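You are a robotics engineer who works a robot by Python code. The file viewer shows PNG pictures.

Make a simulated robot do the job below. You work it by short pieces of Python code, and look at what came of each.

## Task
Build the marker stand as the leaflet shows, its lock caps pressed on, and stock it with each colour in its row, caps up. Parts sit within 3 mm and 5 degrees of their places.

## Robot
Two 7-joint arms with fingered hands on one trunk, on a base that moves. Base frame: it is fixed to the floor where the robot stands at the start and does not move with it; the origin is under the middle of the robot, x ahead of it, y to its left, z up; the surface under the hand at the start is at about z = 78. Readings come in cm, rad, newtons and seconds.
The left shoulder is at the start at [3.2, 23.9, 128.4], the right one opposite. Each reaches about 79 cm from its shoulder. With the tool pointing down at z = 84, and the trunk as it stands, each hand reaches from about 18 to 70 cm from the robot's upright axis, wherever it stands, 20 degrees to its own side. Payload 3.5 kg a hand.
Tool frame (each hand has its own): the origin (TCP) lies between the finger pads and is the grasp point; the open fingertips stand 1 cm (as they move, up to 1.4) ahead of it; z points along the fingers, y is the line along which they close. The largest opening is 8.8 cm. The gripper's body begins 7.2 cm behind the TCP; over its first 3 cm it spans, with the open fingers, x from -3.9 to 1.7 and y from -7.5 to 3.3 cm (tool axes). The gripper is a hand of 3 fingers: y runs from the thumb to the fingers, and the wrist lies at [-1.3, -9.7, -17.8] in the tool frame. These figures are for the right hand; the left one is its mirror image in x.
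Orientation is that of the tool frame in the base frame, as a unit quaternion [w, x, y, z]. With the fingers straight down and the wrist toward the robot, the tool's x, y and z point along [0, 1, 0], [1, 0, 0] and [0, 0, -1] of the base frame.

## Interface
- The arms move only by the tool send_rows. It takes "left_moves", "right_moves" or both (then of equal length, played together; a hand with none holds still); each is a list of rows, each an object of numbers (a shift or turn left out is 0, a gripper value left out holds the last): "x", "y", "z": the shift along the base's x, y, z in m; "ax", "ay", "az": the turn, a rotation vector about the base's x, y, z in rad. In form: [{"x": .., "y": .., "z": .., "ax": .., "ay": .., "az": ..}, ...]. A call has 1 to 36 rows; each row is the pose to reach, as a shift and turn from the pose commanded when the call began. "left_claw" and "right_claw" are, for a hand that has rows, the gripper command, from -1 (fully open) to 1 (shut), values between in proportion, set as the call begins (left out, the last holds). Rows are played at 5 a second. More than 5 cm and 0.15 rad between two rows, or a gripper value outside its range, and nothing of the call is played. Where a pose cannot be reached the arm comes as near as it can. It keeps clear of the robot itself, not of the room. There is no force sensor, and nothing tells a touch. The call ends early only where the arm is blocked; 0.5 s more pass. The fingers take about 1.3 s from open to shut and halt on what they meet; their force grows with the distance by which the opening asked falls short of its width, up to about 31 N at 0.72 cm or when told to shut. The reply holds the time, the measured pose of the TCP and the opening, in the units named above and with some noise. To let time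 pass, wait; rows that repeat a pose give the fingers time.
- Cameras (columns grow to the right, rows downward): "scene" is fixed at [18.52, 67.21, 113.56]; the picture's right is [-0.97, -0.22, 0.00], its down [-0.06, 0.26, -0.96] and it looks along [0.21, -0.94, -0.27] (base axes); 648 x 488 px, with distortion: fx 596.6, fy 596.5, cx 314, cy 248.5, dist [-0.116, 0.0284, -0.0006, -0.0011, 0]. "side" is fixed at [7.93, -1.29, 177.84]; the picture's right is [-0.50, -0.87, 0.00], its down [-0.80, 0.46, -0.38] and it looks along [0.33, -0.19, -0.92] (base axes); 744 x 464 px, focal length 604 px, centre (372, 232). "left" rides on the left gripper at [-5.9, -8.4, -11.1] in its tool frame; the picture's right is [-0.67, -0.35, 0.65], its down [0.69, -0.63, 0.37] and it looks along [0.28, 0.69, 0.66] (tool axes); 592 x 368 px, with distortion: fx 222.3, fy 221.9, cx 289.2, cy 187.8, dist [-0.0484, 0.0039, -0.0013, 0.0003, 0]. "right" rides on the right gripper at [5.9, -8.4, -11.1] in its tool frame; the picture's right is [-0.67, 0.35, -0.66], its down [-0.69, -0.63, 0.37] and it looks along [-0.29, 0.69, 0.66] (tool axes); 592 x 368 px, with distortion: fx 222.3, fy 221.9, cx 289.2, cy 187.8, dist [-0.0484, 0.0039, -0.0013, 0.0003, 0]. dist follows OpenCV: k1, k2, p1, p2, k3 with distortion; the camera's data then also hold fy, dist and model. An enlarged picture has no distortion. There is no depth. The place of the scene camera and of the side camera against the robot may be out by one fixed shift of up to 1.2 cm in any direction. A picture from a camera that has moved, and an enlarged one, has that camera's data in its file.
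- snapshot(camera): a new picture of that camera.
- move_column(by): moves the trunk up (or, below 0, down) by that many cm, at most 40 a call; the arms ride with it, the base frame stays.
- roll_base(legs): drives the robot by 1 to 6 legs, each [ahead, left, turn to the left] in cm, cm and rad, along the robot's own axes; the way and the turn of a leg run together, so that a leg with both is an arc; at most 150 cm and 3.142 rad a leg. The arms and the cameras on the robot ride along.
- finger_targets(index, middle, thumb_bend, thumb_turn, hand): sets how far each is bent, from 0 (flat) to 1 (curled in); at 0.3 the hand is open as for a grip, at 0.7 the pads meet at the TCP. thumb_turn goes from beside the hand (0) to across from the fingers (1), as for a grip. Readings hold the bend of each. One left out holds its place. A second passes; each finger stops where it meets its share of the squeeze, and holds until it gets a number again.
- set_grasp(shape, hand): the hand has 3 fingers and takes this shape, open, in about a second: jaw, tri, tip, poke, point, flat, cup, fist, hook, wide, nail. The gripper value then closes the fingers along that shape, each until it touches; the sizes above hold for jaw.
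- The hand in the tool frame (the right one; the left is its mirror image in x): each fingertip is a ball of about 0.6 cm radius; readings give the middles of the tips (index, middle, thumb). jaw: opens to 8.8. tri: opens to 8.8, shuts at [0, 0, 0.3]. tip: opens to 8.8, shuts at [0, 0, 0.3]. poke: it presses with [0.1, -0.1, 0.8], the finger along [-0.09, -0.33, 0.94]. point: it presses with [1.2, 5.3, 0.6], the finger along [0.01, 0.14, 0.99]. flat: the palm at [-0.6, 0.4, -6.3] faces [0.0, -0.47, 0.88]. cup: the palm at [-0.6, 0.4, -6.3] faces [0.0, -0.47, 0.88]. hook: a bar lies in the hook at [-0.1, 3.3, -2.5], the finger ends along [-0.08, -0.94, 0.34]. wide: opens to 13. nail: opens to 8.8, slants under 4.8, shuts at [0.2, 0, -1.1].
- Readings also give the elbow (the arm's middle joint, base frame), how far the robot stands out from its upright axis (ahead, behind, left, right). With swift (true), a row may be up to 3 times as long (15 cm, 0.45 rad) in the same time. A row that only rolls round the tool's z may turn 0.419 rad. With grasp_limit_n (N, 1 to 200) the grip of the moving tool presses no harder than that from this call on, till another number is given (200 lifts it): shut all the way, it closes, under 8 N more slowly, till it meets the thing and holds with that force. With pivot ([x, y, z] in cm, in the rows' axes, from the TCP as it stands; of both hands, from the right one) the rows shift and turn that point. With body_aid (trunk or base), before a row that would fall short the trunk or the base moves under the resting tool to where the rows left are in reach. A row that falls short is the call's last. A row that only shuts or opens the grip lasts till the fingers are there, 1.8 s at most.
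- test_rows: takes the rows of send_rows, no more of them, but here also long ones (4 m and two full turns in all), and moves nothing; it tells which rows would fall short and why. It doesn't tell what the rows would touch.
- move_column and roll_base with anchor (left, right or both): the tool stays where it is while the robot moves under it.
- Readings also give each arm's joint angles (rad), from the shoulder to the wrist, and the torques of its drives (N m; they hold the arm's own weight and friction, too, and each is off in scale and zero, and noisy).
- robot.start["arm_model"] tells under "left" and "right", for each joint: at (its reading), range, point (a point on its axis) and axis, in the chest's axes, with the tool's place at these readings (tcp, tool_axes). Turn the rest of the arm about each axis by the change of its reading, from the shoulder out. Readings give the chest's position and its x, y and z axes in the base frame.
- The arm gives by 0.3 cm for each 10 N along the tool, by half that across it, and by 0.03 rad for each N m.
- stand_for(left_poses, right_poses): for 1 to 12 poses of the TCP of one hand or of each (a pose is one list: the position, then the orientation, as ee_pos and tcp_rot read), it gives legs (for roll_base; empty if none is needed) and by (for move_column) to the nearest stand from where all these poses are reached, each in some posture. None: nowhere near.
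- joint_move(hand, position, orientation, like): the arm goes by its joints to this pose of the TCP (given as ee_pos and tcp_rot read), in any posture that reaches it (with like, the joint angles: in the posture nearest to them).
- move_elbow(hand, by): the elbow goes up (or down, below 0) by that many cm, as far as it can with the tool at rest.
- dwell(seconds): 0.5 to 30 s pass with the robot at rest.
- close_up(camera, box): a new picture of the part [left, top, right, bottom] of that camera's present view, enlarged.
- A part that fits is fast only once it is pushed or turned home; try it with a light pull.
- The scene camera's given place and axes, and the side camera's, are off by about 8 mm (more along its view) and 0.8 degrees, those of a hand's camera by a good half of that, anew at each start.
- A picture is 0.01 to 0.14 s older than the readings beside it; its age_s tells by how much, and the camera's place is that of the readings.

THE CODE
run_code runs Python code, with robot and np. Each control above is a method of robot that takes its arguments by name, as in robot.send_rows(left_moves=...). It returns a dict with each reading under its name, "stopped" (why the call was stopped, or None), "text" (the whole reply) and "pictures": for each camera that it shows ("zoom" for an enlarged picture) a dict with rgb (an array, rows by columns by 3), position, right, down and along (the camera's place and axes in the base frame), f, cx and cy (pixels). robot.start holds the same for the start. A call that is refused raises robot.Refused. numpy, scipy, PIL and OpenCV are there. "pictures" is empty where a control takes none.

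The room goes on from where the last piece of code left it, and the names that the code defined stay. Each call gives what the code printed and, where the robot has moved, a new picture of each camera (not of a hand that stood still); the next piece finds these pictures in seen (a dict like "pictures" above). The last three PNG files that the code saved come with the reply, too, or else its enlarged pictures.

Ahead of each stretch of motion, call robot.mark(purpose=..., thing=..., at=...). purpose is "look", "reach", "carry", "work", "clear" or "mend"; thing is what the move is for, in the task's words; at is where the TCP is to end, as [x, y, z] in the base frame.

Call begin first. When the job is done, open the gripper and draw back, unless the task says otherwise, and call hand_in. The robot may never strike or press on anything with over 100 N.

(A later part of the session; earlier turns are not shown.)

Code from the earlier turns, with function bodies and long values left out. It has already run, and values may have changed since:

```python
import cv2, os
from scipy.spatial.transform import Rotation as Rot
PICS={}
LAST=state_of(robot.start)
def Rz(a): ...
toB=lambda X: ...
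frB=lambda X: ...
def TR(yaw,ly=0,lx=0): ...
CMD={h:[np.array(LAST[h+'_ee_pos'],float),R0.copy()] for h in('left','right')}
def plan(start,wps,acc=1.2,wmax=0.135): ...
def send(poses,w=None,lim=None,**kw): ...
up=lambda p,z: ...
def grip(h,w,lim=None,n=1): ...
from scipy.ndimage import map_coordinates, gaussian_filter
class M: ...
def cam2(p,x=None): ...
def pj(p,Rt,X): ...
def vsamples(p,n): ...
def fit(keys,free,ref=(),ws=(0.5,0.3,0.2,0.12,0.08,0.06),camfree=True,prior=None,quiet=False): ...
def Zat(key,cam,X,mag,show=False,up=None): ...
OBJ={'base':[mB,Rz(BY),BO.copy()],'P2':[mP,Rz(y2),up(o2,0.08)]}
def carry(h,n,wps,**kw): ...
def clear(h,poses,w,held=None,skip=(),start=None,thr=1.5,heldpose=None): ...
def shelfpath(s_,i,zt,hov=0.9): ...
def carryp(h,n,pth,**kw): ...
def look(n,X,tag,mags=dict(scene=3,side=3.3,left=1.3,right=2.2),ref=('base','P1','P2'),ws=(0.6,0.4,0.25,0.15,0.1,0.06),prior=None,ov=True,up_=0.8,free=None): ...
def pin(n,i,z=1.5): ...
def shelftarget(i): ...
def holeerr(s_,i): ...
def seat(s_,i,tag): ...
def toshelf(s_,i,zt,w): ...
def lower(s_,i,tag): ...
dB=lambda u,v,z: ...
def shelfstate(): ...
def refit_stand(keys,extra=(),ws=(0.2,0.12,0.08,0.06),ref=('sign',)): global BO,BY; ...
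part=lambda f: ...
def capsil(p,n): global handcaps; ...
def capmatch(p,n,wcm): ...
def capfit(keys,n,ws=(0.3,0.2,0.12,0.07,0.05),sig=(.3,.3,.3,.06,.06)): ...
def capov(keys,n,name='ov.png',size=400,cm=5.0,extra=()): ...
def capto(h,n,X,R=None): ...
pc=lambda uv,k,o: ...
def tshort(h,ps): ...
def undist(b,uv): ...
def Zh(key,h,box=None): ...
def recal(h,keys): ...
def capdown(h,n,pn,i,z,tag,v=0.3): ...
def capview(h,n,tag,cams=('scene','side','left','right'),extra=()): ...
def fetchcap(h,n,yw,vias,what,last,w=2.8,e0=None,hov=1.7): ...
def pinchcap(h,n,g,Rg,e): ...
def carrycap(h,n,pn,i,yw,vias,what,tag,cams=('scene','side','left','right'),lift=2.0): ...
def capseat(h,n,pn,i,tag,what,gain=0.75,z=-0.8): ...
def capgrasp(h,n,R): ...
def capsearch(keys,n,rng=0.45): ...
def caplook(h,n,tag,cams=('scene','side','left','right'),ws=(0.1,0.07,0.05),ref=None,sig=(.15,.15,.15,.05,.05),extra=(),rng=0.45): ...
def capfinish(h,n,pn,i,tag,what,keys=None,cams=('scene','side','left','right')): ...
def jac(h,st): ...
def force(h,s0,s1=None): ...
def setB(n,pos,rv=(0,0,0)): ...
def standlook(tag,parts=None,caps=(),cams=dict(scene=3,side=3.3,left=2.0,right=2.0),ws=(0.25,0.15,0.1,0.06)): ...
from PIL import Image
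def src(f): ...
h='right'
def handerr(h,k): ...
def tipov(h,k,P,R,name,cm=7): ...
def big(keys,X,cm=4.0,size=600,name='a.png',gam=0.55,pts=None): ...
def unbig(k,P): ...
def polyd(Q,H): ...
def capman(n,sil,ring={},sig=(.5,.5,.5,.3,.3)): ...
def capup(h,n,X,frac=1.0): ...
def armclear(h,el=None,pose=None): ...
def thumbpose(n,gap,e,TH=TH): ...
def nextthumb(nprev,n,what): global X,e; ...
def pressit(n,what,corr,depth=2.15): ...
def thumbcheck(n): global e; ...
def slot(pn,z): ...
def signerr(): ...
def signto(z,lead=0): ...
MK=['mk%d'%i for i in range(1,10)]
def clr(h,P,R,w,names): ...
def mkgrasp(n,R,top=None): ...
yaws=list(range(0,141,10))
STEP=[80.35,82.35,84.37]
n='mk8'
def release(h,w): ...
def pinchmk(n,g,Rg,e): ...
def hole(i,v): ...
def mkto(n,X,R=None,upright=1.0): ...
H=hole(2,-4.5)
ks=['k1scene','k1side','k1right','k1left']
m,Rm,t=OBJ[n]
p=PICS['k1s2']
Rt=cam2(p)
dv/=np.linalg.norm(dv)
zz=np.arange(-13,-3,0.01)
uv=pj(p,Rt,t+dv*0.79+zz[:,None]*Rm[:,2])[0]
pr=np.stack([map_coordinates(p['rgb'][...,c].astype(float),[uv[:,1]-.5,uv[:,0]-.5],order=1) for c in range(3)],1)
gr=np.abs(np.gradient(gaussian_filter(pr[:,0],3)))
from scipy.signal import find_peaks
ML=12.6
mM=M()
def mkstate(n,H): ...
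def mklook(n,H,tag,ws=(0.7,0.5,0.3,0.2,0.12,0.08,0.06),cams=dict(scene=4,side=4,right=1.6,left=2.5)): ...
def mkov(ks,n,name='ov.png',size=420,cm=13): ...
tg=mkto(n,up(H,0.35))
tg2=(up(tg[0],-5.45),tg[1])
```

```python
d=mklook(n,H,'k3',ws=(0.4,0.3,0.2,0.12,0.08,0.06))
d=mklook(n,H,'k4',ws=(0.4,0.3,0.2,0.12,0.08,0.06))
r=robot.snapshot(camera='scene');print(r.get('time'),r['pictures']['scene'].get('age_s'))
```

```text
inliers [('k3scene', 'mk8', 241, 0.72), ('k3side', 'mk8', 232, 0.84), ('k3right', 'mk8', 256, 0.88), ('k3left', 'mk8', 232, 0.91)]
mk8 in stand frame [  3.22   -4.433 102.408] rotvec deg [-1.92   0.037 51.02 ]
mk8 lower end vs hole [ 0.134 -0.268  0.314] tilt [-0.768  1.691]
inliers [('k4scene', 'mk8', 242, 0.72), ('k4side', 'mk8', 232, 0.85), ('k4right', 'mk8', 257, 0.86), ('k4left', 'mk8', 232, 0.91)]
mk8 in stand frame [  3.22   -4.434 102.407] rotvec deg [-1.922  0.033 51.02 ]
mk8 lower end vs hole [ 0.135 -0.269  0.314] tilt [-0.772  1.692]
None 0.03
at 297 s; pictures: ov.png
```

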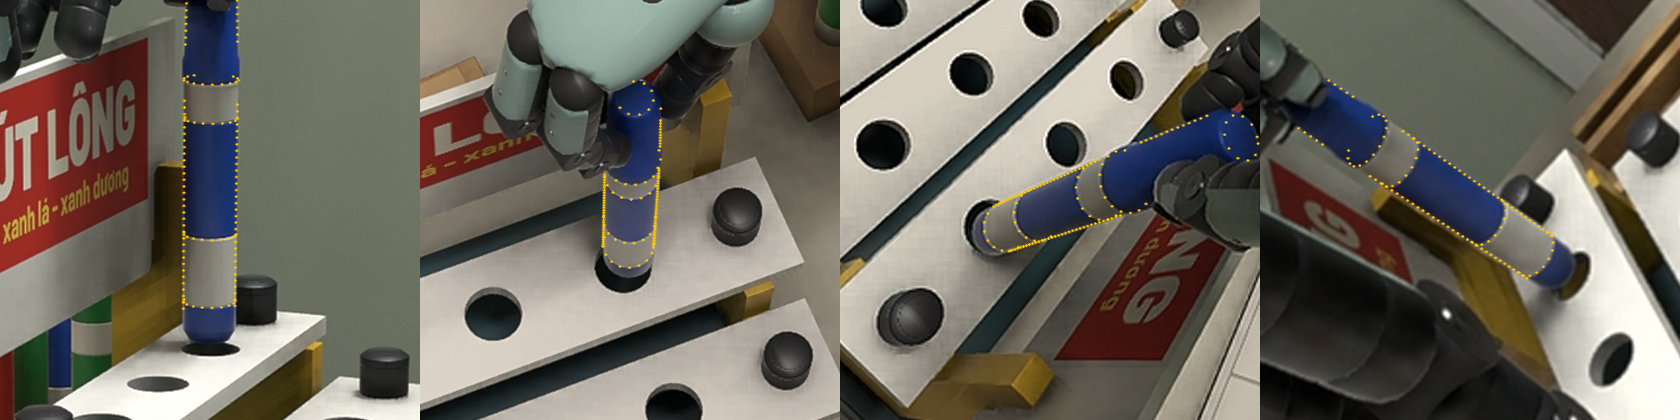

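```python
def mkinsert(n,H,i,what,extra=0.05):
    t1=mkto(n,up(H,0.12),CMD[h][1]);t2=mkto(n,up(H,-1.0),upright=0.3);t3=mkto(n,[H[0],H[1],STEP[i]-extra],upright=0.7);s0=LAST
    robot.mark(purpose='carry',thing=what,at=[float(x) for x in t3[0]])
    carry(h,n,[(t1[0],t1[1],0.3,0.08),(t2[0],t2[1],0.5,0.4),(t3[0],t3[1],1.0)],acc=0.4);print('force',force(h,s0))
    OBJ[n]=[mM,np.eye(3),np.array([H[0],H[1],STEP[i]+ML])]
mkinsert(n,H,2,'first blue marker');d=mklook(n,H,'k5',ws=(0.5,0.3,0.2,0.12,0.08,0.06))
```

```text
right t 299.1 pos [ 37.82 -21.9   95.98] err [-0.181  0.191  0.516] rot err [ 0.025  0.194 -0.11 ] w 1.12 tips [[0.48, 1.15, 0.29], [-0.91, 0.92, 0.32], [0.07, -1.23, 0.18]] elbow [15.73, -48.51, 115.83] chest [-1.81, -0.04, 127.95]
force [1.984 0.669 0.626]
inliers [('k5scene', 'mk8', 169, 0.82), ('k5side', 'mk8', 99, 0.74), ('k5right', 'mk8', 138, 0.78), ('k5left', 'mk8', 118, 0.86)]
mk8 in stand frame [ 3.212 -4.452 97.031] rotvec deg [-1.205 -0.123  8.021]
mk8 lower end vs hole [ 0.003 -0.177 -5.067] tilt [-0.206  1.193]
at 299 s; pictures: scene, right, side, ov.png
```

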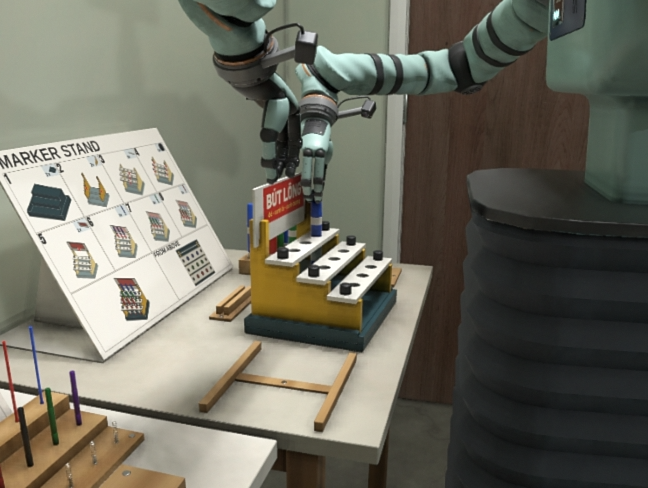

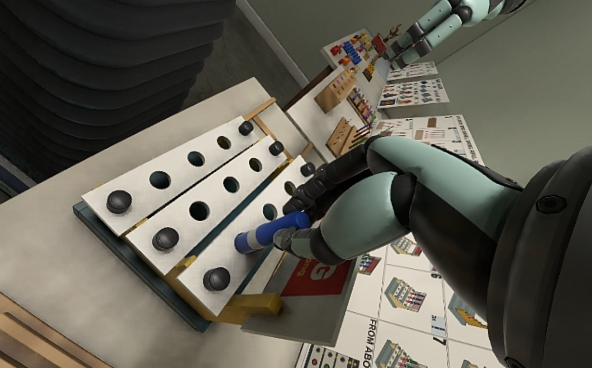

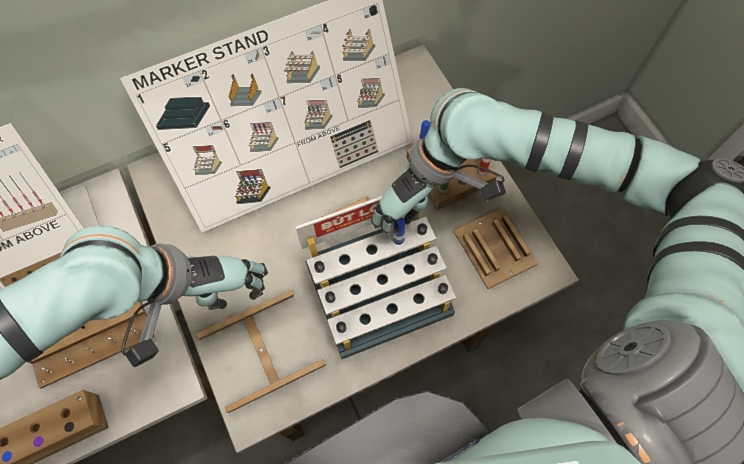

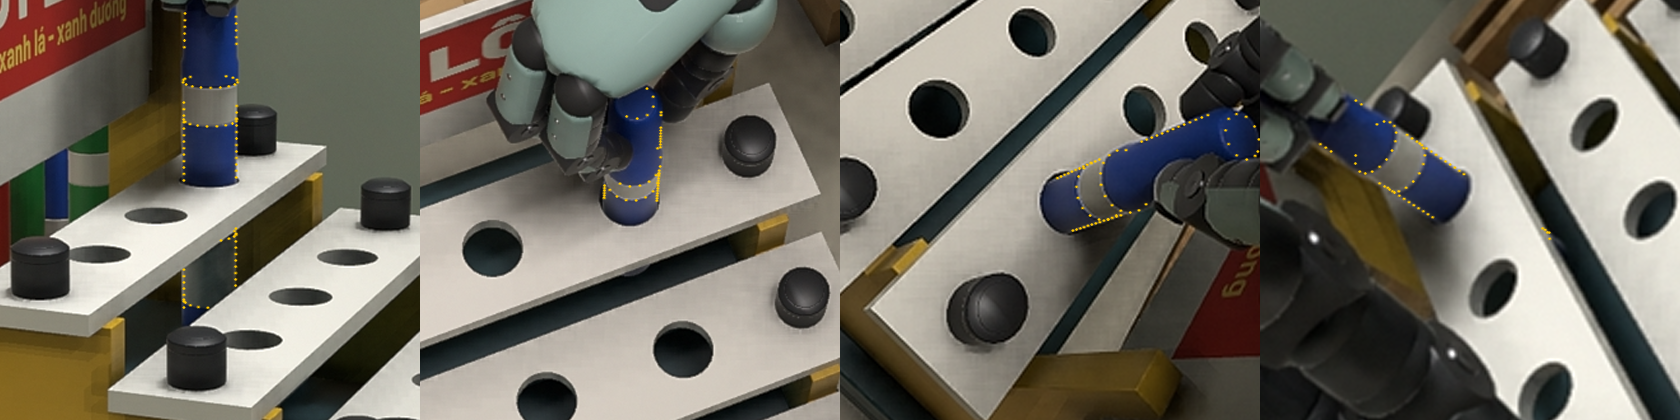

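```python
E0=np.array([-0.03,0.24,0.28]);PLACED=['mk8']
def fetchmk(n,yw,what,last,wrel=2.5,zt=101.0,lift=4.0,vias=None):
    c=CMD[h][0].copy();Rg=TR(yw);g=mkgrasp(n,Rg)
    rv=Rot.from_matrix(Rg@CMD[h][1].T).as_rotvec();pr=lambda f:Rot.from_rotvec(rv*f).as_matrix()@CMD[h][1]
    vias=vias or [(frB([2.5,-13,zt]),pr(0.4),3.5,4.0)]
    pth=plan(CMD[h],[(up(c,lift),None,1.5,1.2)]+[(v[0],v[1] if v[1] is not None else pr(0.4))+tuple(v[2:]) for v in vias]+[(up(g-E0,6),Rg,3.0,2.5),(up(g-E0,2.2),Rg,1.6,0.5),(g-E0,Rg,0.9)])
    clear(h,[(p+E0,R) for p,R in pth],wrel,start=(c+E0,CMD[h][1]),skip=[n]);assert tshort(h,pth)
    robot.mark(purpose='clear',thing=last,at=[float(x) for x in up(c,lift)]);release(h,wrel)
    robot.mark(purpose='reach',thing=what,at=[float(x) for x in g]);send({h:pth});armclear(h)
    Zh('Hf',h);fit(['Hf'],[],[k for k in MK if k not in PLACED]+['base','P2','s1','sign'],ws=(0.4,0.2,0.12,0.08,0.06),quiet=True);e=handerr(h,'Hf')
    d=(CMD[h][0]+e-g)@Rg;print('TCP vs grasp (tool axes)',d);Zat('tr',h,g,2.5,show=True);return g,Rg,e,d
def closemk():
    grip(h,0.9,lim=6,n=2)
    if LAST[h+'_grip_width']>1.6: grip(h,None,n=3)
    assert 0.7<LAST[h+'_grip_width']<1.7
def placedcheck(names,tag='pc'):
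    Zat(tag+'a','scene',frB([-1,0,90]),3);Zat(tag+'b','side',frB([-1,0,90]),3.3);Zat(tag+'c','left',frB([-1,0,90]),2)
    fit([tag+'c'],[],['s1','s2','s3','sign','P1','P2'],ws=(0.35,0.2,0.12,0.08,0.06),quiet=True)
    fit([tag+'a',tag+'b',tag+'c'],names,[],ws=(0.3,0.2,0.12,0.08,0.06),prior={k:[.5,.5,.5,.05,.05,.001] for k in names},camfree=False,quiet=True)
    for k in names: print(k,'top',toB(OBJ[k][2]),'tilt',np.degrees(OBJ[k][1][:,2]@Rz(BY))[:2])
n='mk6';g,Rg,e,d=fetchmk(n,47,'second blue marker','first blue marker')
placedcheck(PLACED)
```

```text
rows 18 clearances {('hand', 'mk8'): (0.42, 0, 'seg10'), ('hand', 'mk3'): (0.63, 17, 'seg7'), ('hand', 'mk5'): (0.55, 17, 'seg2'), ('hand', 'mk2'): (1.21, 17, 'seg7')}
every row is in reac
right t 300.4 pos [ 37.82 -21.91  95.94] err [-0.181  0.181  0.476] rot err [ 0.025  0.194 -0.11 ] w 2.46 tips [[0.51, 1.79, 0.31], [-0.9, 1.77, 0.3], [0.04, -1.82, 0.15]] elbow [15.6, -48.5, 115.99] chest [-1.78, -0.06, 127.95]
right t 304.4 pos [ 48.55 -43.98  90.2 ] err [-0.174  0.232  0.417] rot err [-0.149 -0.065  0.078] w 2.53 tips [[0.51, 1.79, 0.31], [-0.87, 1.89, 0.3], [0.04, -1.82, 0.15]] elbow [15.07, -48.52, 115.21] chest [-1.75, -0.08, 128.17]
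wrist [ 42.876 -51.922 108.014] {}
hand error [0.017 0.227 0.152] reading error [-0.174  0.232  0.417]
TCP vs grasp (tool axes) [-0.043  0.022  0.128]
mk8 top [ 3.285 -4.607 97.019] tilt [0.169 0.524]
at 304 s; pictures: scene, right, side, tr.png
```

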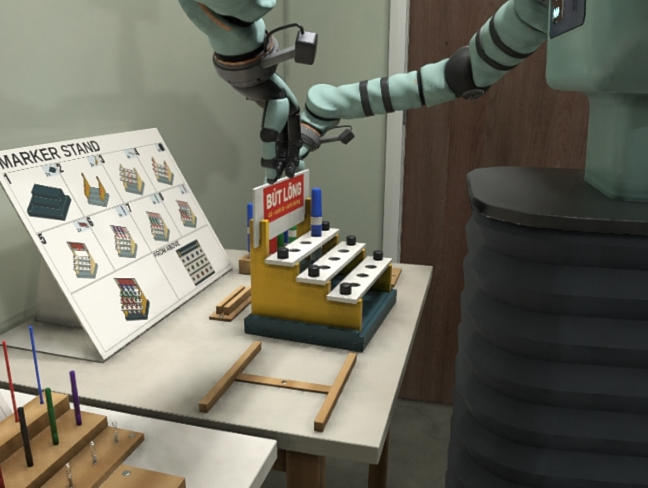

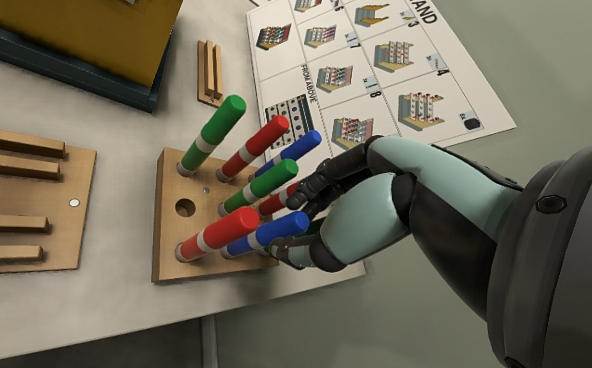

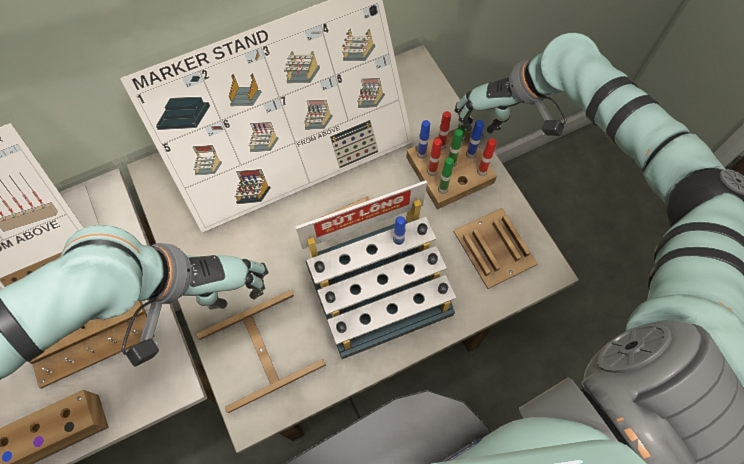

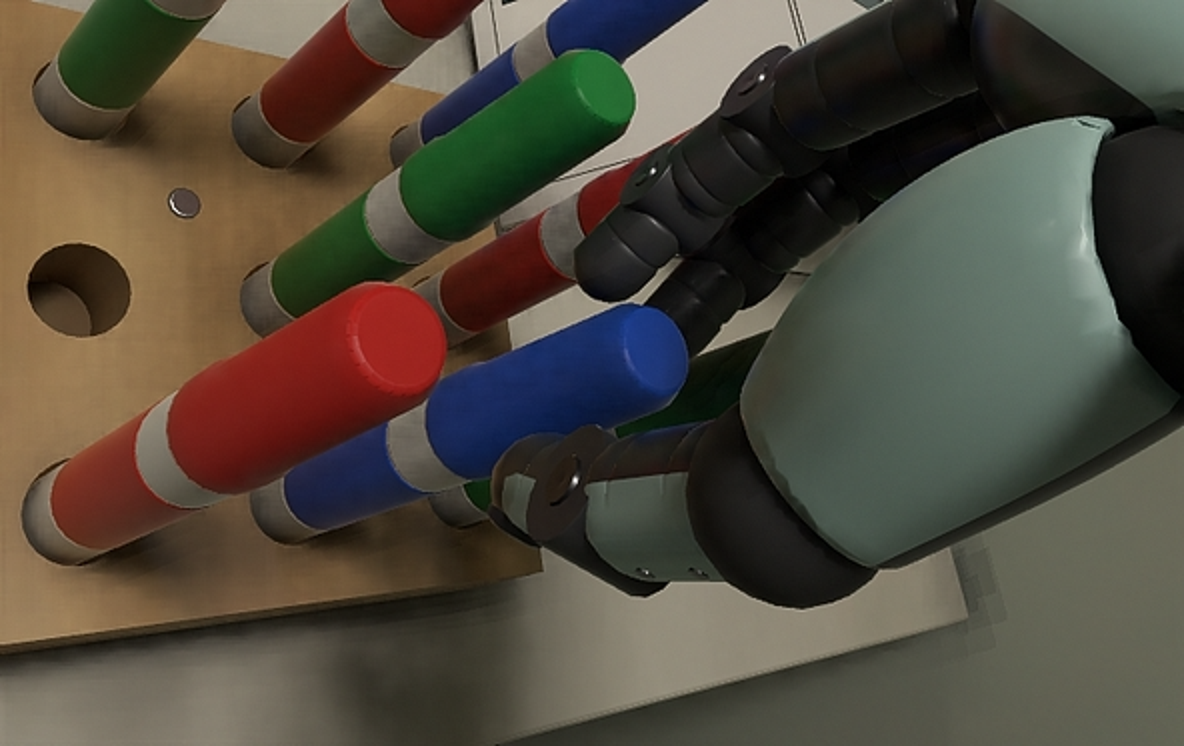

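```python
def carrymk(n,i,v,yw,what,tag,vias,hov=1.0,zl=92.6,out=(-1.5,0)):
    c=CMD[h][0].copy();Rp=TR(yw);H=hole(i,v);tg=mkto(n,up(H,hov),Rp);dz=tg[0][2]-H[2]-hov   # TCP height over the lower end
    rv=Rot.from_matrix(Rp@CMD[h][1].T).as_rotvec();pr=lambda f:Rot.from_rotvec(rv*f).as_matrix()@CMD[h][1]
    w=[(up(c,3.6),None,0.9,0.5),(np.array([c[0]+out[0],c[1]+out[1],zl+dz]),pr(0.1),3.0,2.5)]
    w+=[(frB([a,b,z+dz]),pr(f),3.0,3.0) for a,b,z,f in vias]+[(up(tg[0],1.0),Rp,1.6,0.8),(tg[0],Rp,0.7)]
    pth=plan(CMD[h],w,acc=0.8);clear(h,pth[3:],1.4,held=n,skip=['table','blk'],thr=2.0,start=None);assert tshort(h,pth)
    robot.mark(purpose='carry',thing=what,at=[float(x) for x in mkto(n,[H[0],H[1],STEP[i]],Rp)[0]])
    carryp(h,n,pth);return H,mklook(n,H,tag)
closemk()
H,d=carrymk(n,2,0,103,'second blue marker','k6',[(-0.5,-13,93,0.7),(-1.2,-2.5,92.2,1.0)])
```

```text
right t 305.9 pos [ 48.55 -43.95  90.22] err [-0.174  0.262  0.437] rot err [-0.149 -0.065  0.078] w 1.16 tips [[0.5, 1.2, 0.27], [-0.88, 1.09, 0.28], [0.05, -1.04, 0.21]] elbow [15.07, -48.52, 115.21] chest [-1.76, -0.07, 128.17]
rows 21 clearances {('hand', 'mk3'): (0.86, 0, 'seg6'), ('hand', 'mk5'): (1.34, 0, 'seg2'), ('hand', 'mk9'): (1.93, 0, 'seg11'), ('held', 'mk9'): (0.9, 5), ('held', 's1'): (1.29, 20)}
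every row is in reac
right t 311.3 pos [ 38.65 -17.5  102.09] err [-0.165  0.185  0.382] rot err [-0.039  0.341 -0.029] w 1.01 tips [[0.47, 1.07, 0.33], [-0.88, 1.09, 0.28], [0.05, -1.17, 0.25]] elbow [20.8, -45.79, 117.45] chest [-1.91, -0.12, 128.33]
inliers [('k6scene', 'mk6', 236, 0.69), ('k6side', 'mk6', 222, 0.79), ('k6right', 'mk6', 254, 0.79), ('k6left', 'mk6', 172, 0.87)]
mk6 in stand frame [  3.414   0.13  102.942] rotvec deg [-1.208 -1.153 64.017]
mk6 lower end vs hole [0.483 0.081 0.86 ] tilt [-1.535  0.393]
at 311 s; pictures: scene, right, side, ov.png
```

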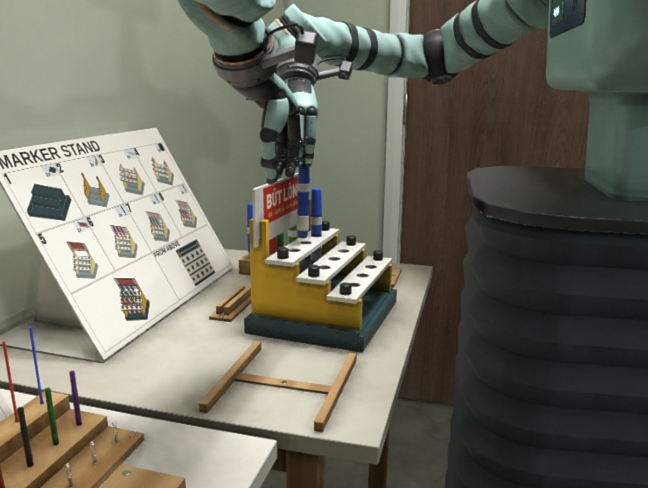

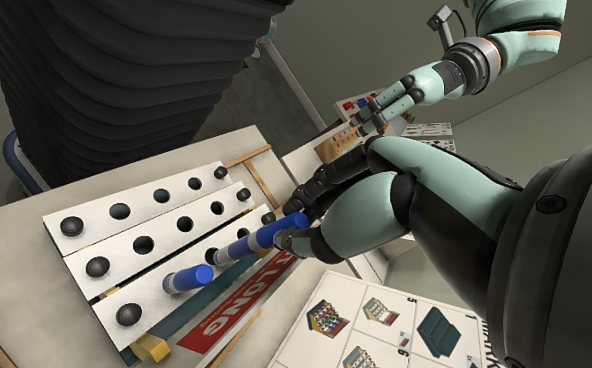

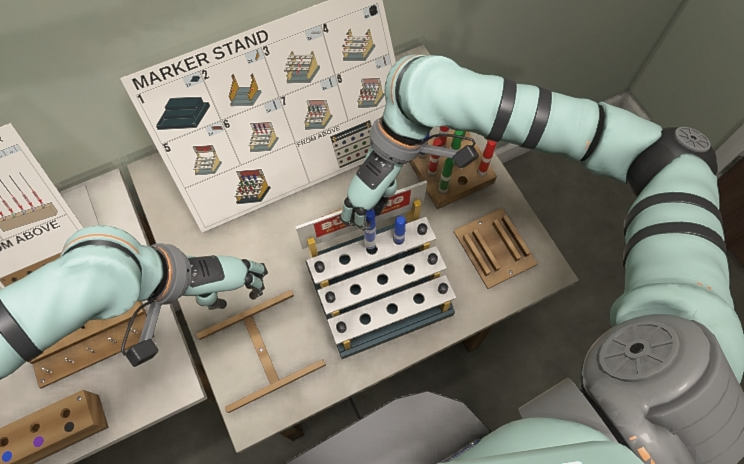

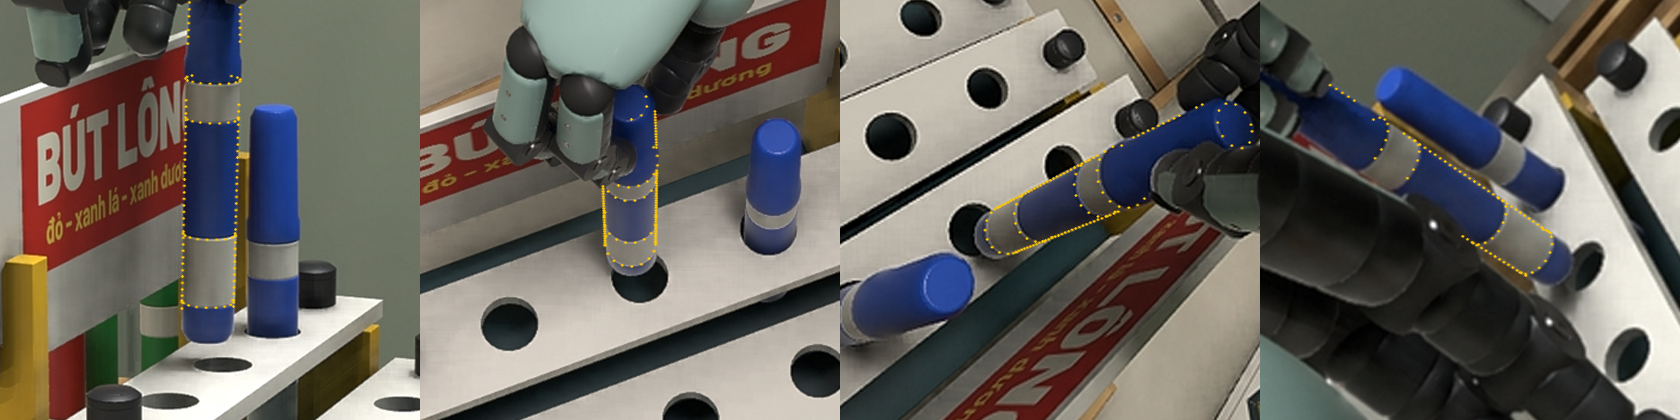

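```python
def mkenter(n,H,i,what,tag):
    d=(OBJ[n][2]-ML*OBJ[n][1][:,2]-H)
    t0=mkto(n,up(H,max(0.3,d[2]-0.45)),CMD[h][1]);t1=mkto(n,up(H,-0.8),CMD[h][1])
    carry(h,n,[(t0[0],t0[1],0.35,0.15),(t1[0],t1[1],0.35)],acc=0.4)
    d=mklook(n,H,tag,ws=(0.6,0.4,0.3,0.2,0.12,0.08,0.06))
    assert d[2]<-0.45 and np.linalg.norm(d[:2])<0.3,'not in the hole'
    t3=mkto(n,[H[0],H[1],84.42+STEP[i]-STEP[2]-0.05],upright=0.6);s0=LAST
    # end with the grasp point over the hole
    top=t3[0]+t3[1]@CMD[h][1].T@(OBJ[n][2]-CMD[h][0]);t3=(t3[0]+0.8*np.array([H[0]-top[0],H[1]-top[1],0]),t3[1])
    clear(h,[(t3[0]+E0,t3[1])],2.3,start=(CMD[h][0]+E0,CMD[h][1]),skip=[n],thr=1.0)
    carry(h,n,[(t3[0],t3[1],1.0)],acc=0.5);print('force',force(h,s0))
    OBJ[n]=[mM,np.eye(3),np.array([H[0],H[1],STEP[i]+0.05+ML])];PLACED.append(n)
    return mklook(n,H,tag+'e',ws=(0.5,0.3,0.2,0.12,0.08,0.06))
d=mkenter(n,H,2,'second blue marker','k7')
```

```text
right t 312.9 pos [ 38.3  -17.26 100.47] err [-0.026  0.438  0.422] rot err [-0.039  0.341 -0.029] w 1.0 tips [[0.47, 1.07, 0.33], [-0.93, 1.02, 0.35], [0.01, -1.1, 0.29]] elbow [20.22, -45.6, 116.71] chest [-1.92, -0.12, 128.33]
inliers [('k7scene', 'mk6', 232, 0.78), ('k7side', 'mk6', 221, 0.76), ('k7right', 'mk6', 257, 0.87), ('k7left', 'mk6', 218, 0.8)]
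mk6 in stand frame [  2.949   0.204 101.353] rotvec deg [-1.236 -0.73  64.022]
mk6 lower end vs hole [-0.053  0.103 -0.731] tilt [-1.209  0.627]
rows 1 clearances {('hand', 'mk8'): (0.68, 0, 'seg12')}
right t 315.4 pos [ 38.47 -17.67  96.1 ] err [-0.103  0.287  0.44 ] rot err [ 0.043 -0.146 -0.03 ] w 1.01 tips [[0.47, 1.07, 0.33], [-0.93, 1.02, 0.35], [0.01, -1.1, 0.29]] elbow [19.2, -45.22, 114.23] chest [-1.92, -0.11, 128.33]
force [ 1.9    1.905 -0.201]
inliers [('k7escene', 'mk6', 166, 0.73), ('k7eside', 'mk6', 94, 0.76), ('k7eright', 'mk6', 107, 0.83), ('k7eleft', 'mk6', 116, 0.74)]
mk6 in stand frame [ 3.261 -0.122 97.019] rotvec deg [ 0.874 -0.418  8.021]
mk6 lower end vs hole [ 0.071  0.113 -5.067] tilt [-0.355 -0.901]
at 315 s; pictures: scene, right, side, ov.png
```

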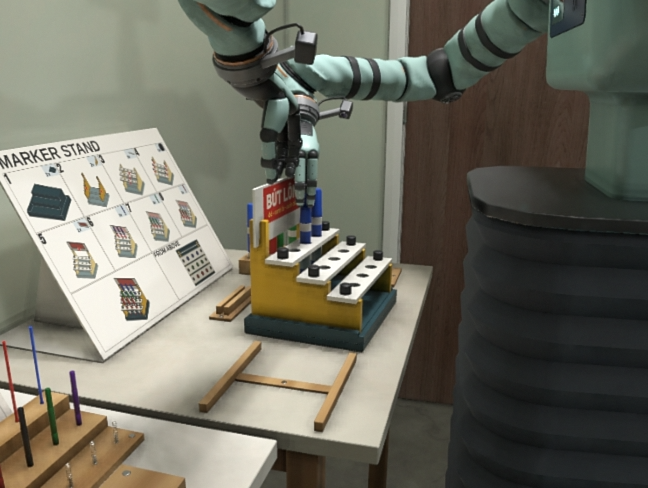

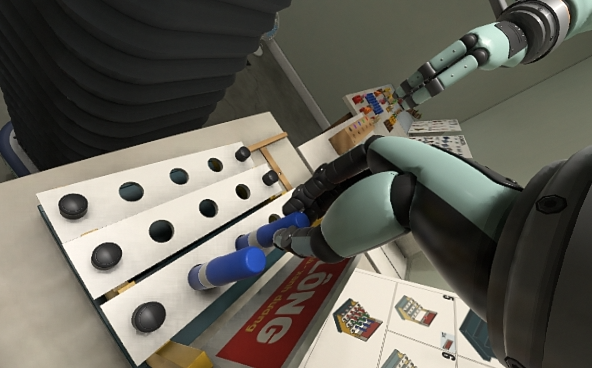

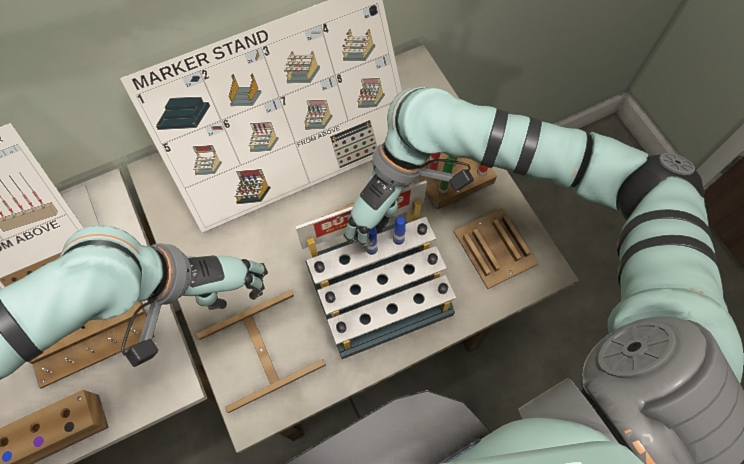

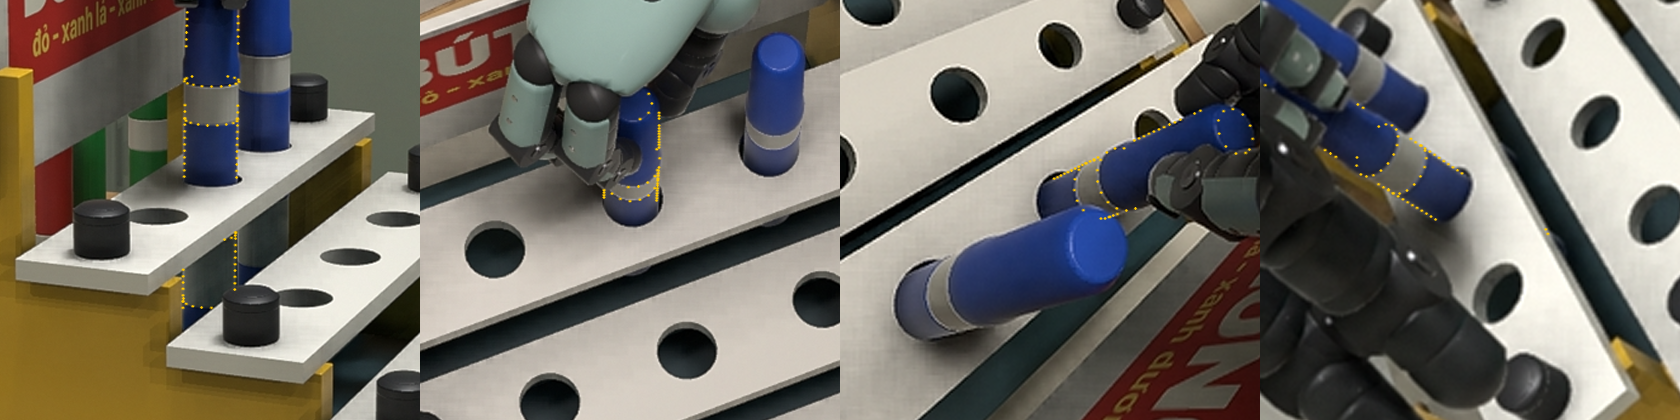

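```python
n='mk1';g,Rg,e,d=fetchmk(n,42,'third blue marker','second blue marker',wrel=2.4,lift=5.0,vias=[(frB([7,-8,102.3]),None,3.5,4.0)])
placedcheck(PLACED)
```

```text
rows 19 clearances {('hand', 'sign'): (1.35, 0, 'seg12'), ('hand', 'mk6'): (0.35, 0, 'seg0'), ('hand', 'mk8'): (0.8, 0, 'seg12'), ('hand', 'mk4'): (1.36, 18, 'seg12'), ('hand', 'mk5'): (1.35, 18, 'seg12'), ('hand', 'mk2'): (1.43, 18, 'seg12')}
every row is in reac
right t 316.5 pos [ 38.46 -17.68  96.06] err [-0.113  0.277  0.4  ] rot err [-0.07  -0.159 -0.029] w 2.19 tips [[0.55, 1.78, 0.29], [-0.87, 1.67, 0.3], [0.01, -1.78, 0.27]] elbow [19.86, -45.25, 114.4] chest [-1.92, -0.12, 128.33]
right t 320.9 pos [ 53.16 -36.31  89.98] err [-0.04   0.137  0.2  ] rot err [ 0.151  0.058 -0.262] w 2.19 tips [[0.55, 1.78, 0.29], [-0.91, 1.75, 0.3], [0.01, -1.9, 0.38]] elbow [18.21, -45.49, 113.68] chest [-1.86, -0.1, 127.76]
wrist [ 46.805 -43.785 107.767] {}
hand error [-0.013  0.173 -0.086] reading error [-0.04   0.137  0.2  ]
TCP vs grasp (tool axes) [-0.061 -0.032  0.366]
mk8 top [ 3.251 -4.597 97.025] tilt [0.16  0.528]
mk6 top [ 3.36  -0.002 97.006] tilt [0.105 0.05 ]
at 321 s; pictures: scene, right, side, tr.png
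```

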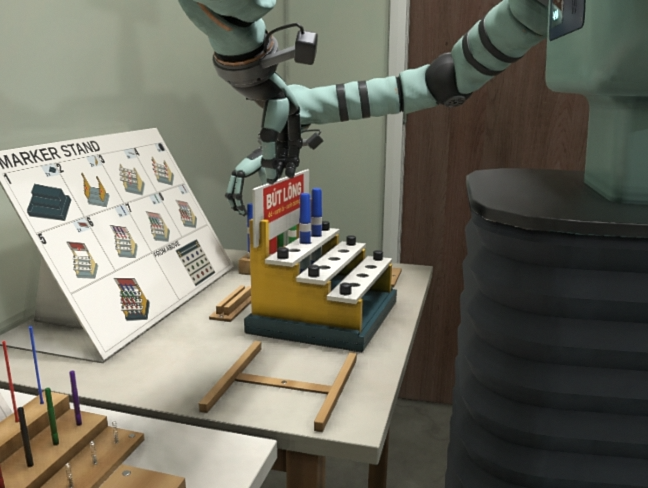

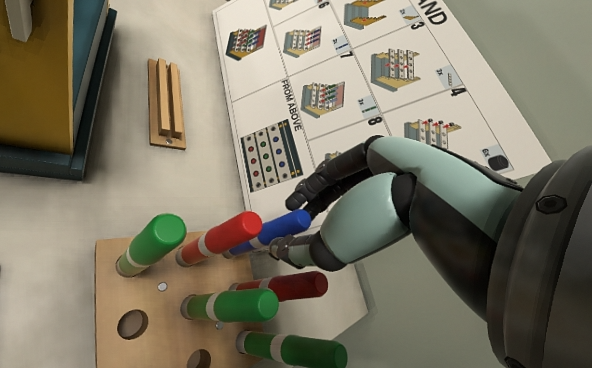

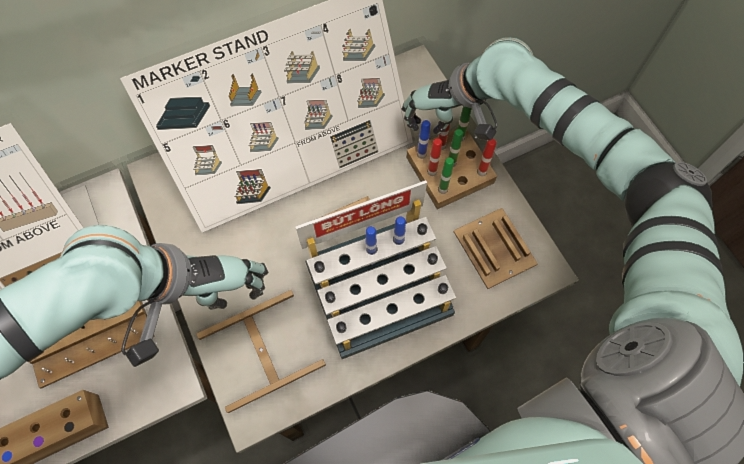

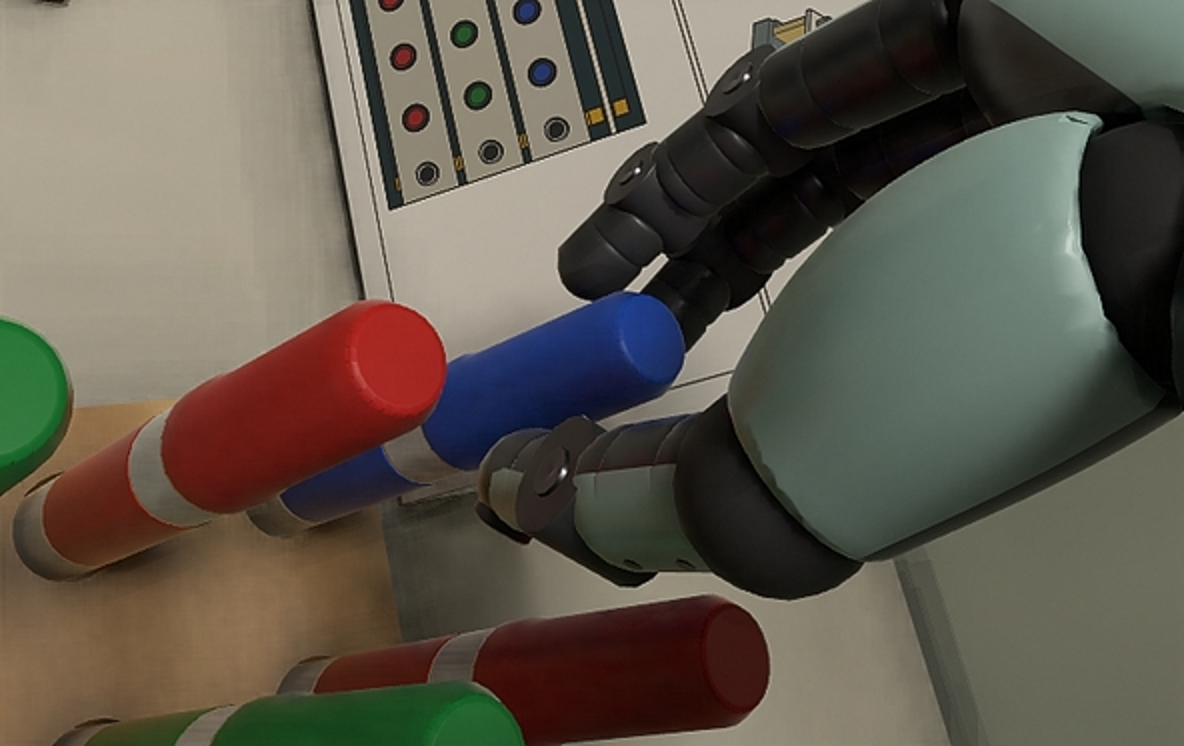

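```python
closemk()
H,d=carrymk(n,2,4.5,103,'third blue marker','k8',[(0.0,-14.5,93.6,0.6),(-1.3,-6,92.6,0.9),(-1.0,2.5,92.0,1.0)],zl=94.0,out=(-0.3,0),hov=0.8)
```

```text
right t 322.0 pos [ 53.16 -36.32  89.99] err [-0.04   0.127  0.21 ] rot err [ 0.105 -0.047 -0.262] w 1.23 tips [[0.5, 1.21, 0.37], [-0.95, 1.07, 0.27], [-0.14, -1.03, 0.2]] elbow [18.21, -45.49, 113.68] chest [-1.86, -0.11, 127.76]
rows 23 clearances {('hand', 'mk2'): (1.46, 0, 'seg11'), ('hand', 'mk4'): (1.77, 0, 'seg11'), ('hand', 'mk5'): (1.94, 0, 'seg12'), ('held', 's1'): (1.09, 22)}
every row is in reac
right t 327.6 pos [ 39.47 -13.04 101.78] err [0.004 0.172 0.285] rot err [-0.127  0.101 -0.029] w 1.06 tips [[0.39, 1.03, 0.36], [-0.89, 1.06, 0.34], [-0.14, -1.03, 0.2]] elbow [23.03, -43.21, 116.29] chest [-1.88, -0.05, 127.76]
inliers [('k8scene', 'mk1', 224, 0.8), ('k8side', 'mk1', 231, 0.74), ('k8right', 'mk1', 250, 0.87), ('k8left', 'mk1', 56, 0.73)]
mk1 in stand frame [  3.459   4.585 102.986] rotvec deg [-0.602 -1.361 69.018]
mk1 lower end vs hole [0.48  0.179 0.915] tilt [-1.375 -0.259]
at 328 s; pictures: scene, right, side, ov.png
```

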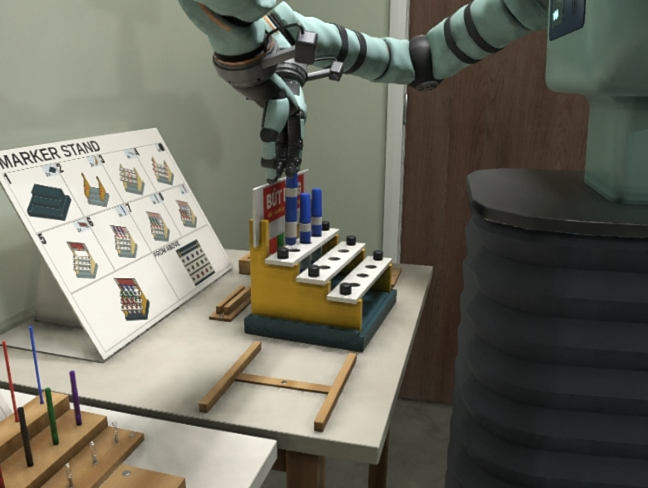

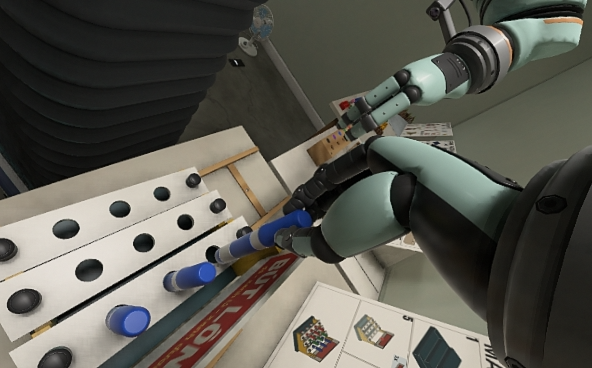

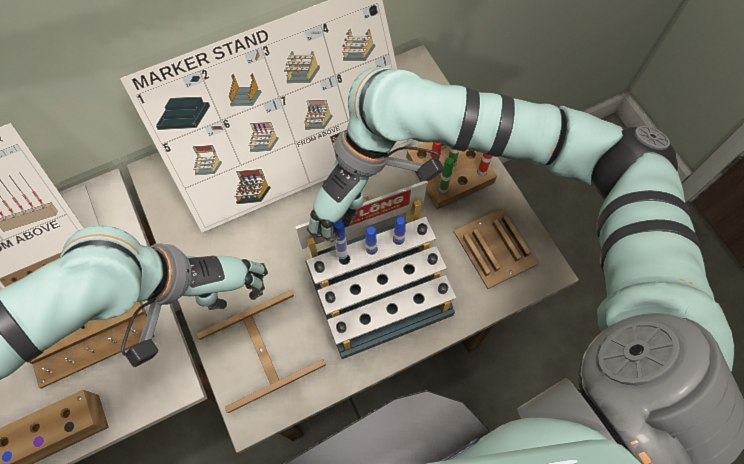

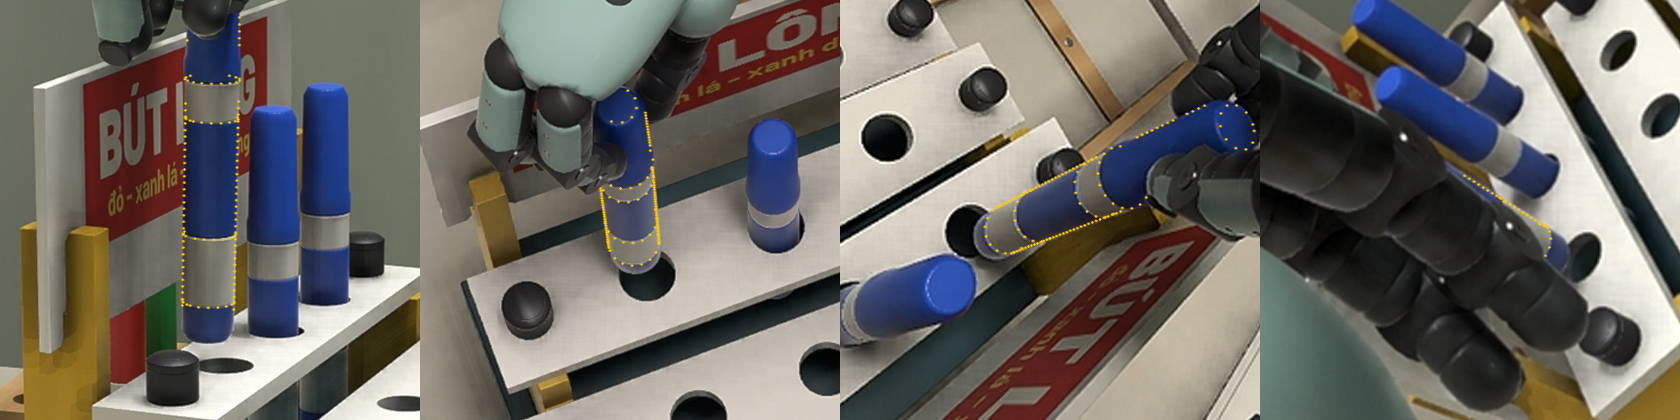

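```python
d=mkenter(n,H,2,'third blue marker','k9')
rest=[k for k in MK if k not in PLACED];print('      ',yaws)
for k in ['mk7','mk5','mk3','mk9','mk4','mk2']:
    rest.remove(k);print(k,[clr(h,mkgrasp(k,TR(y)),TR(y),2.4,rest+['sign','leaf','P2'])[0] for y in yaws])
```

```text
right t 329.3 pos [ 38.95 -13.25 100.12] err [-0.016  0.073  0.34 ] rot err [-0.127  0.101 -0.029] w 1.11 tips [[0.39, 1.03, 0.36], [-0.89, 1.06, 0.34], [-0.14, -1.03, 0.2]] elbow [22.53, -43.31, 115.56] chest [-1.86, -0.12, 127.92]
inliers [('k9scene', 'mk1', 231, 0.7), ('k9side', 'mk1', 231, 0.82), ('k9right', 'mk1', 246, 0.93), ('k9left', 'mk1', 119, 0.67)]
mk1 in stand frame [  2.939   4.409 101.32 ] rotvec deg [-0.237 -1.332 69.015]
mk1 lower end vs hole [-0.088  0.061 -0.752] tilt [-1.158 -0.526]
rows 1 clearances {('hand', 'mk6'): (0.62, 0, 'seg12')}
right t 330.7 pos [ 39.03 -13.09  95.7 ] err [-0.242  0.239  0.27 ] rot err [ 0.024 -0.063 -0.029] w 1.11 tips [[0.39, 1.03, 0.36], [-0.89, 1.06, 0.34], [-0.14, -1.03, 0.2]] elbow [21.89, -41.93, 112.97] chest [-1.88, -0.12, 127.93]
force [1.524 1.216 0.075]
inliers [('k9escene', 'mk1', 130, 0.86), ('k9eside', 'mk1', 94, 0.74), ('k9eright', 'mk1', 112, 0.88), ('k9eleft', 'mk1', 69, 0.84)]
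mk1 in stand frame [ 3.221  4.515 96.991] rotvec deg [0.196 0.126 8.021]
mk1 lower end vs hole [-0.092  0.093 -5.084] tilt [ 0.139 -0.187]
       [0, 10, 20, 30, 40, 50, 60, 70, 80, 90, 100, 110, 120, 130, 140]
mk7 [-0.01, -0.25, -0.28, -0.09, 0.31, 0.78, 1.28, 1.59, 1.92, 2.25, 2.04, 1.67, 1.41, 1.3, 1.08]
mk5 [0.01, -0.21, -0.25, -0.07, 0.31, 0.47, 0.25, 0.16, 0.22, -0.03, -0.25, -0.28, -0.07, 0.33, 0.81]
mk3 [2.31, 1.97, 1.56, 1.15, 0.78, 0.46, 0.24, 0.15, 0.22, -0.04, -0.26, -0.29, -0.06, 0.34, 0.82]
mk9 [5.05, 4.95, 4.52, 4.23, 4.11, 4.18, 4.38, 4.15, 4.09, 4.23, 4.52, 4.91, 5.34, 5.83, 6.36]
mk4 [1.38, 2.23, 2.75, 3.26, 3.58, 3.92, 3.96, 3.47, 2.98, 2.5, 2.06, 1.69, 1.43, 1.3, 1.34]
mk2 [5.55, 6.65, 8.15, 8.29, 8.3, 8.42, 8.53, 8.69, 8.91, 9.13, 9.37, 9.64, 9.91, 9.76, 9.47]
at 331 s; pictures: scene, right, side, ov.png
```

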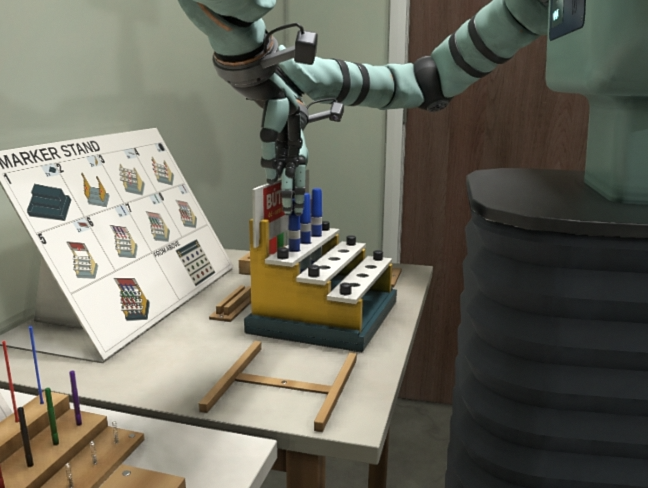

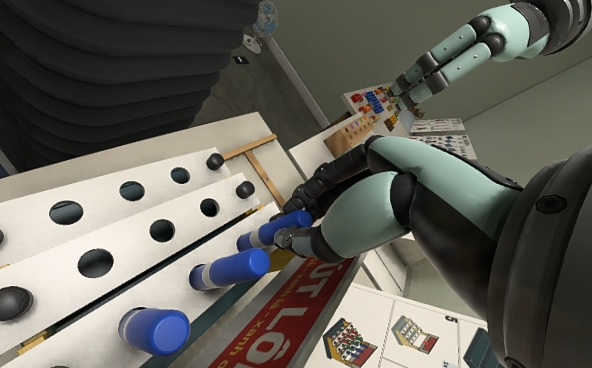

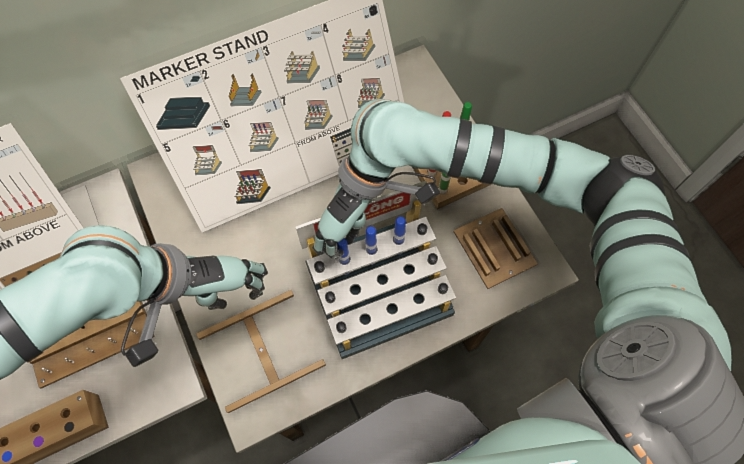

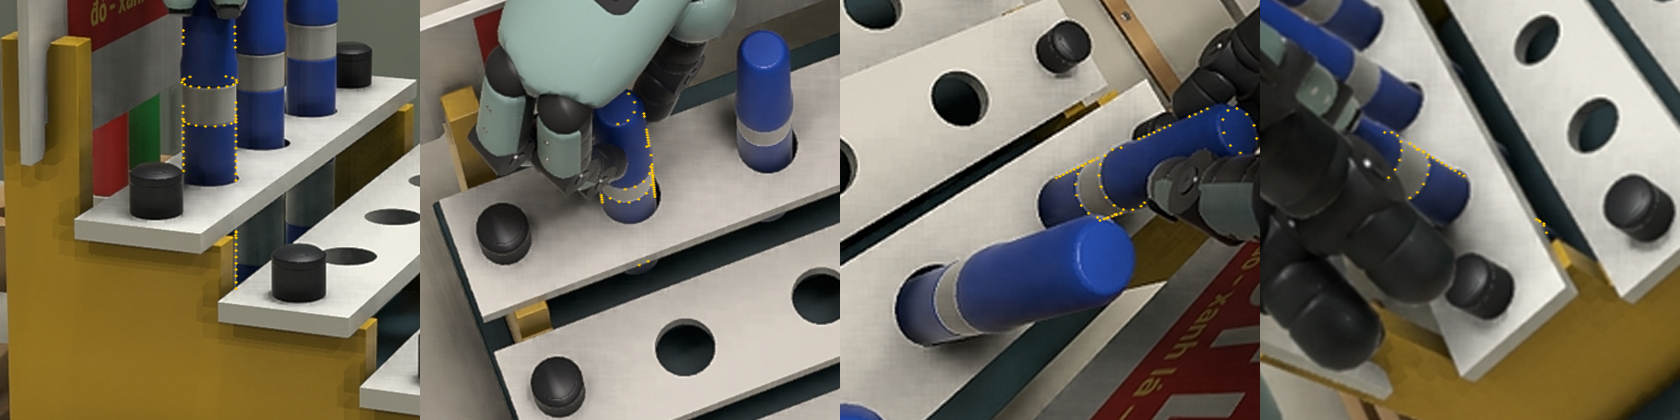

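```python
n='mk7';g,Rg,e,d=fetchmk(n,85,'first green marker','third blue marker',wrel=2.4,lift=5.0,vias=[(frB([5,-9,102.3]),None,3.5,3.0),(frB([10.5,-15.5,101]),TR(88),3.5,2.0)])
placedcheck(PLACED)
```

```text
rows 18 clearances {('hand', 'sign'): (1.27, 0, 'seg13'), ('hand', 'mk1'): (0.33, 0, 'seg0'), ('hand', 'mk6'): (0.77, 0, 'seg12')}
every row is in reac
right t 331.9 pos [ 39.03 -13.11  95.68] err [-0.242  0.219  0.25 ] rot err [ 0.024 -0.063 -0.029] w 2.27 tips [[0.47, 1.84, 0.4], [-0.9, 1.79, 0.29], [-0.11, -1.8, 0.28]] elbow [21.68, -42.36, 112.69] chest [-1.88, -0.12, 127.93]
right t 336.0 pos [ 45.03 -35.81  89.87] err [-0.223  0.27   0.089] rot err [ 0.01   0.229 -0.158] w 2.31 tips [[0.47, 1.84, 0.4], [-0.92, 1.83, 0.44], [-0.05, -1.91, 0.27]] elbow [17.26, -46.28, 113.9] chest [-1.71, -0.2, 127.86]
wrist [ 45.524 -45.591 107.666] {}
hand error [-0.036  0.272 -0.084] reading error [-0.223  0.27   0.089]
TCP vs grasp (tool axes) [0.009 0.031 0.364]
mk8 top [ 3.241 -4.62  97.022] tilt [0.174 0.299]
mk6 top [ 3.365  0.018 97.014] tilt [0.754 0.223]
mk1 top [ 3.235  4.546 96.999] tilt [0.251 0.108]
at 336 s; pictures: scene, right, side, tr.png
```

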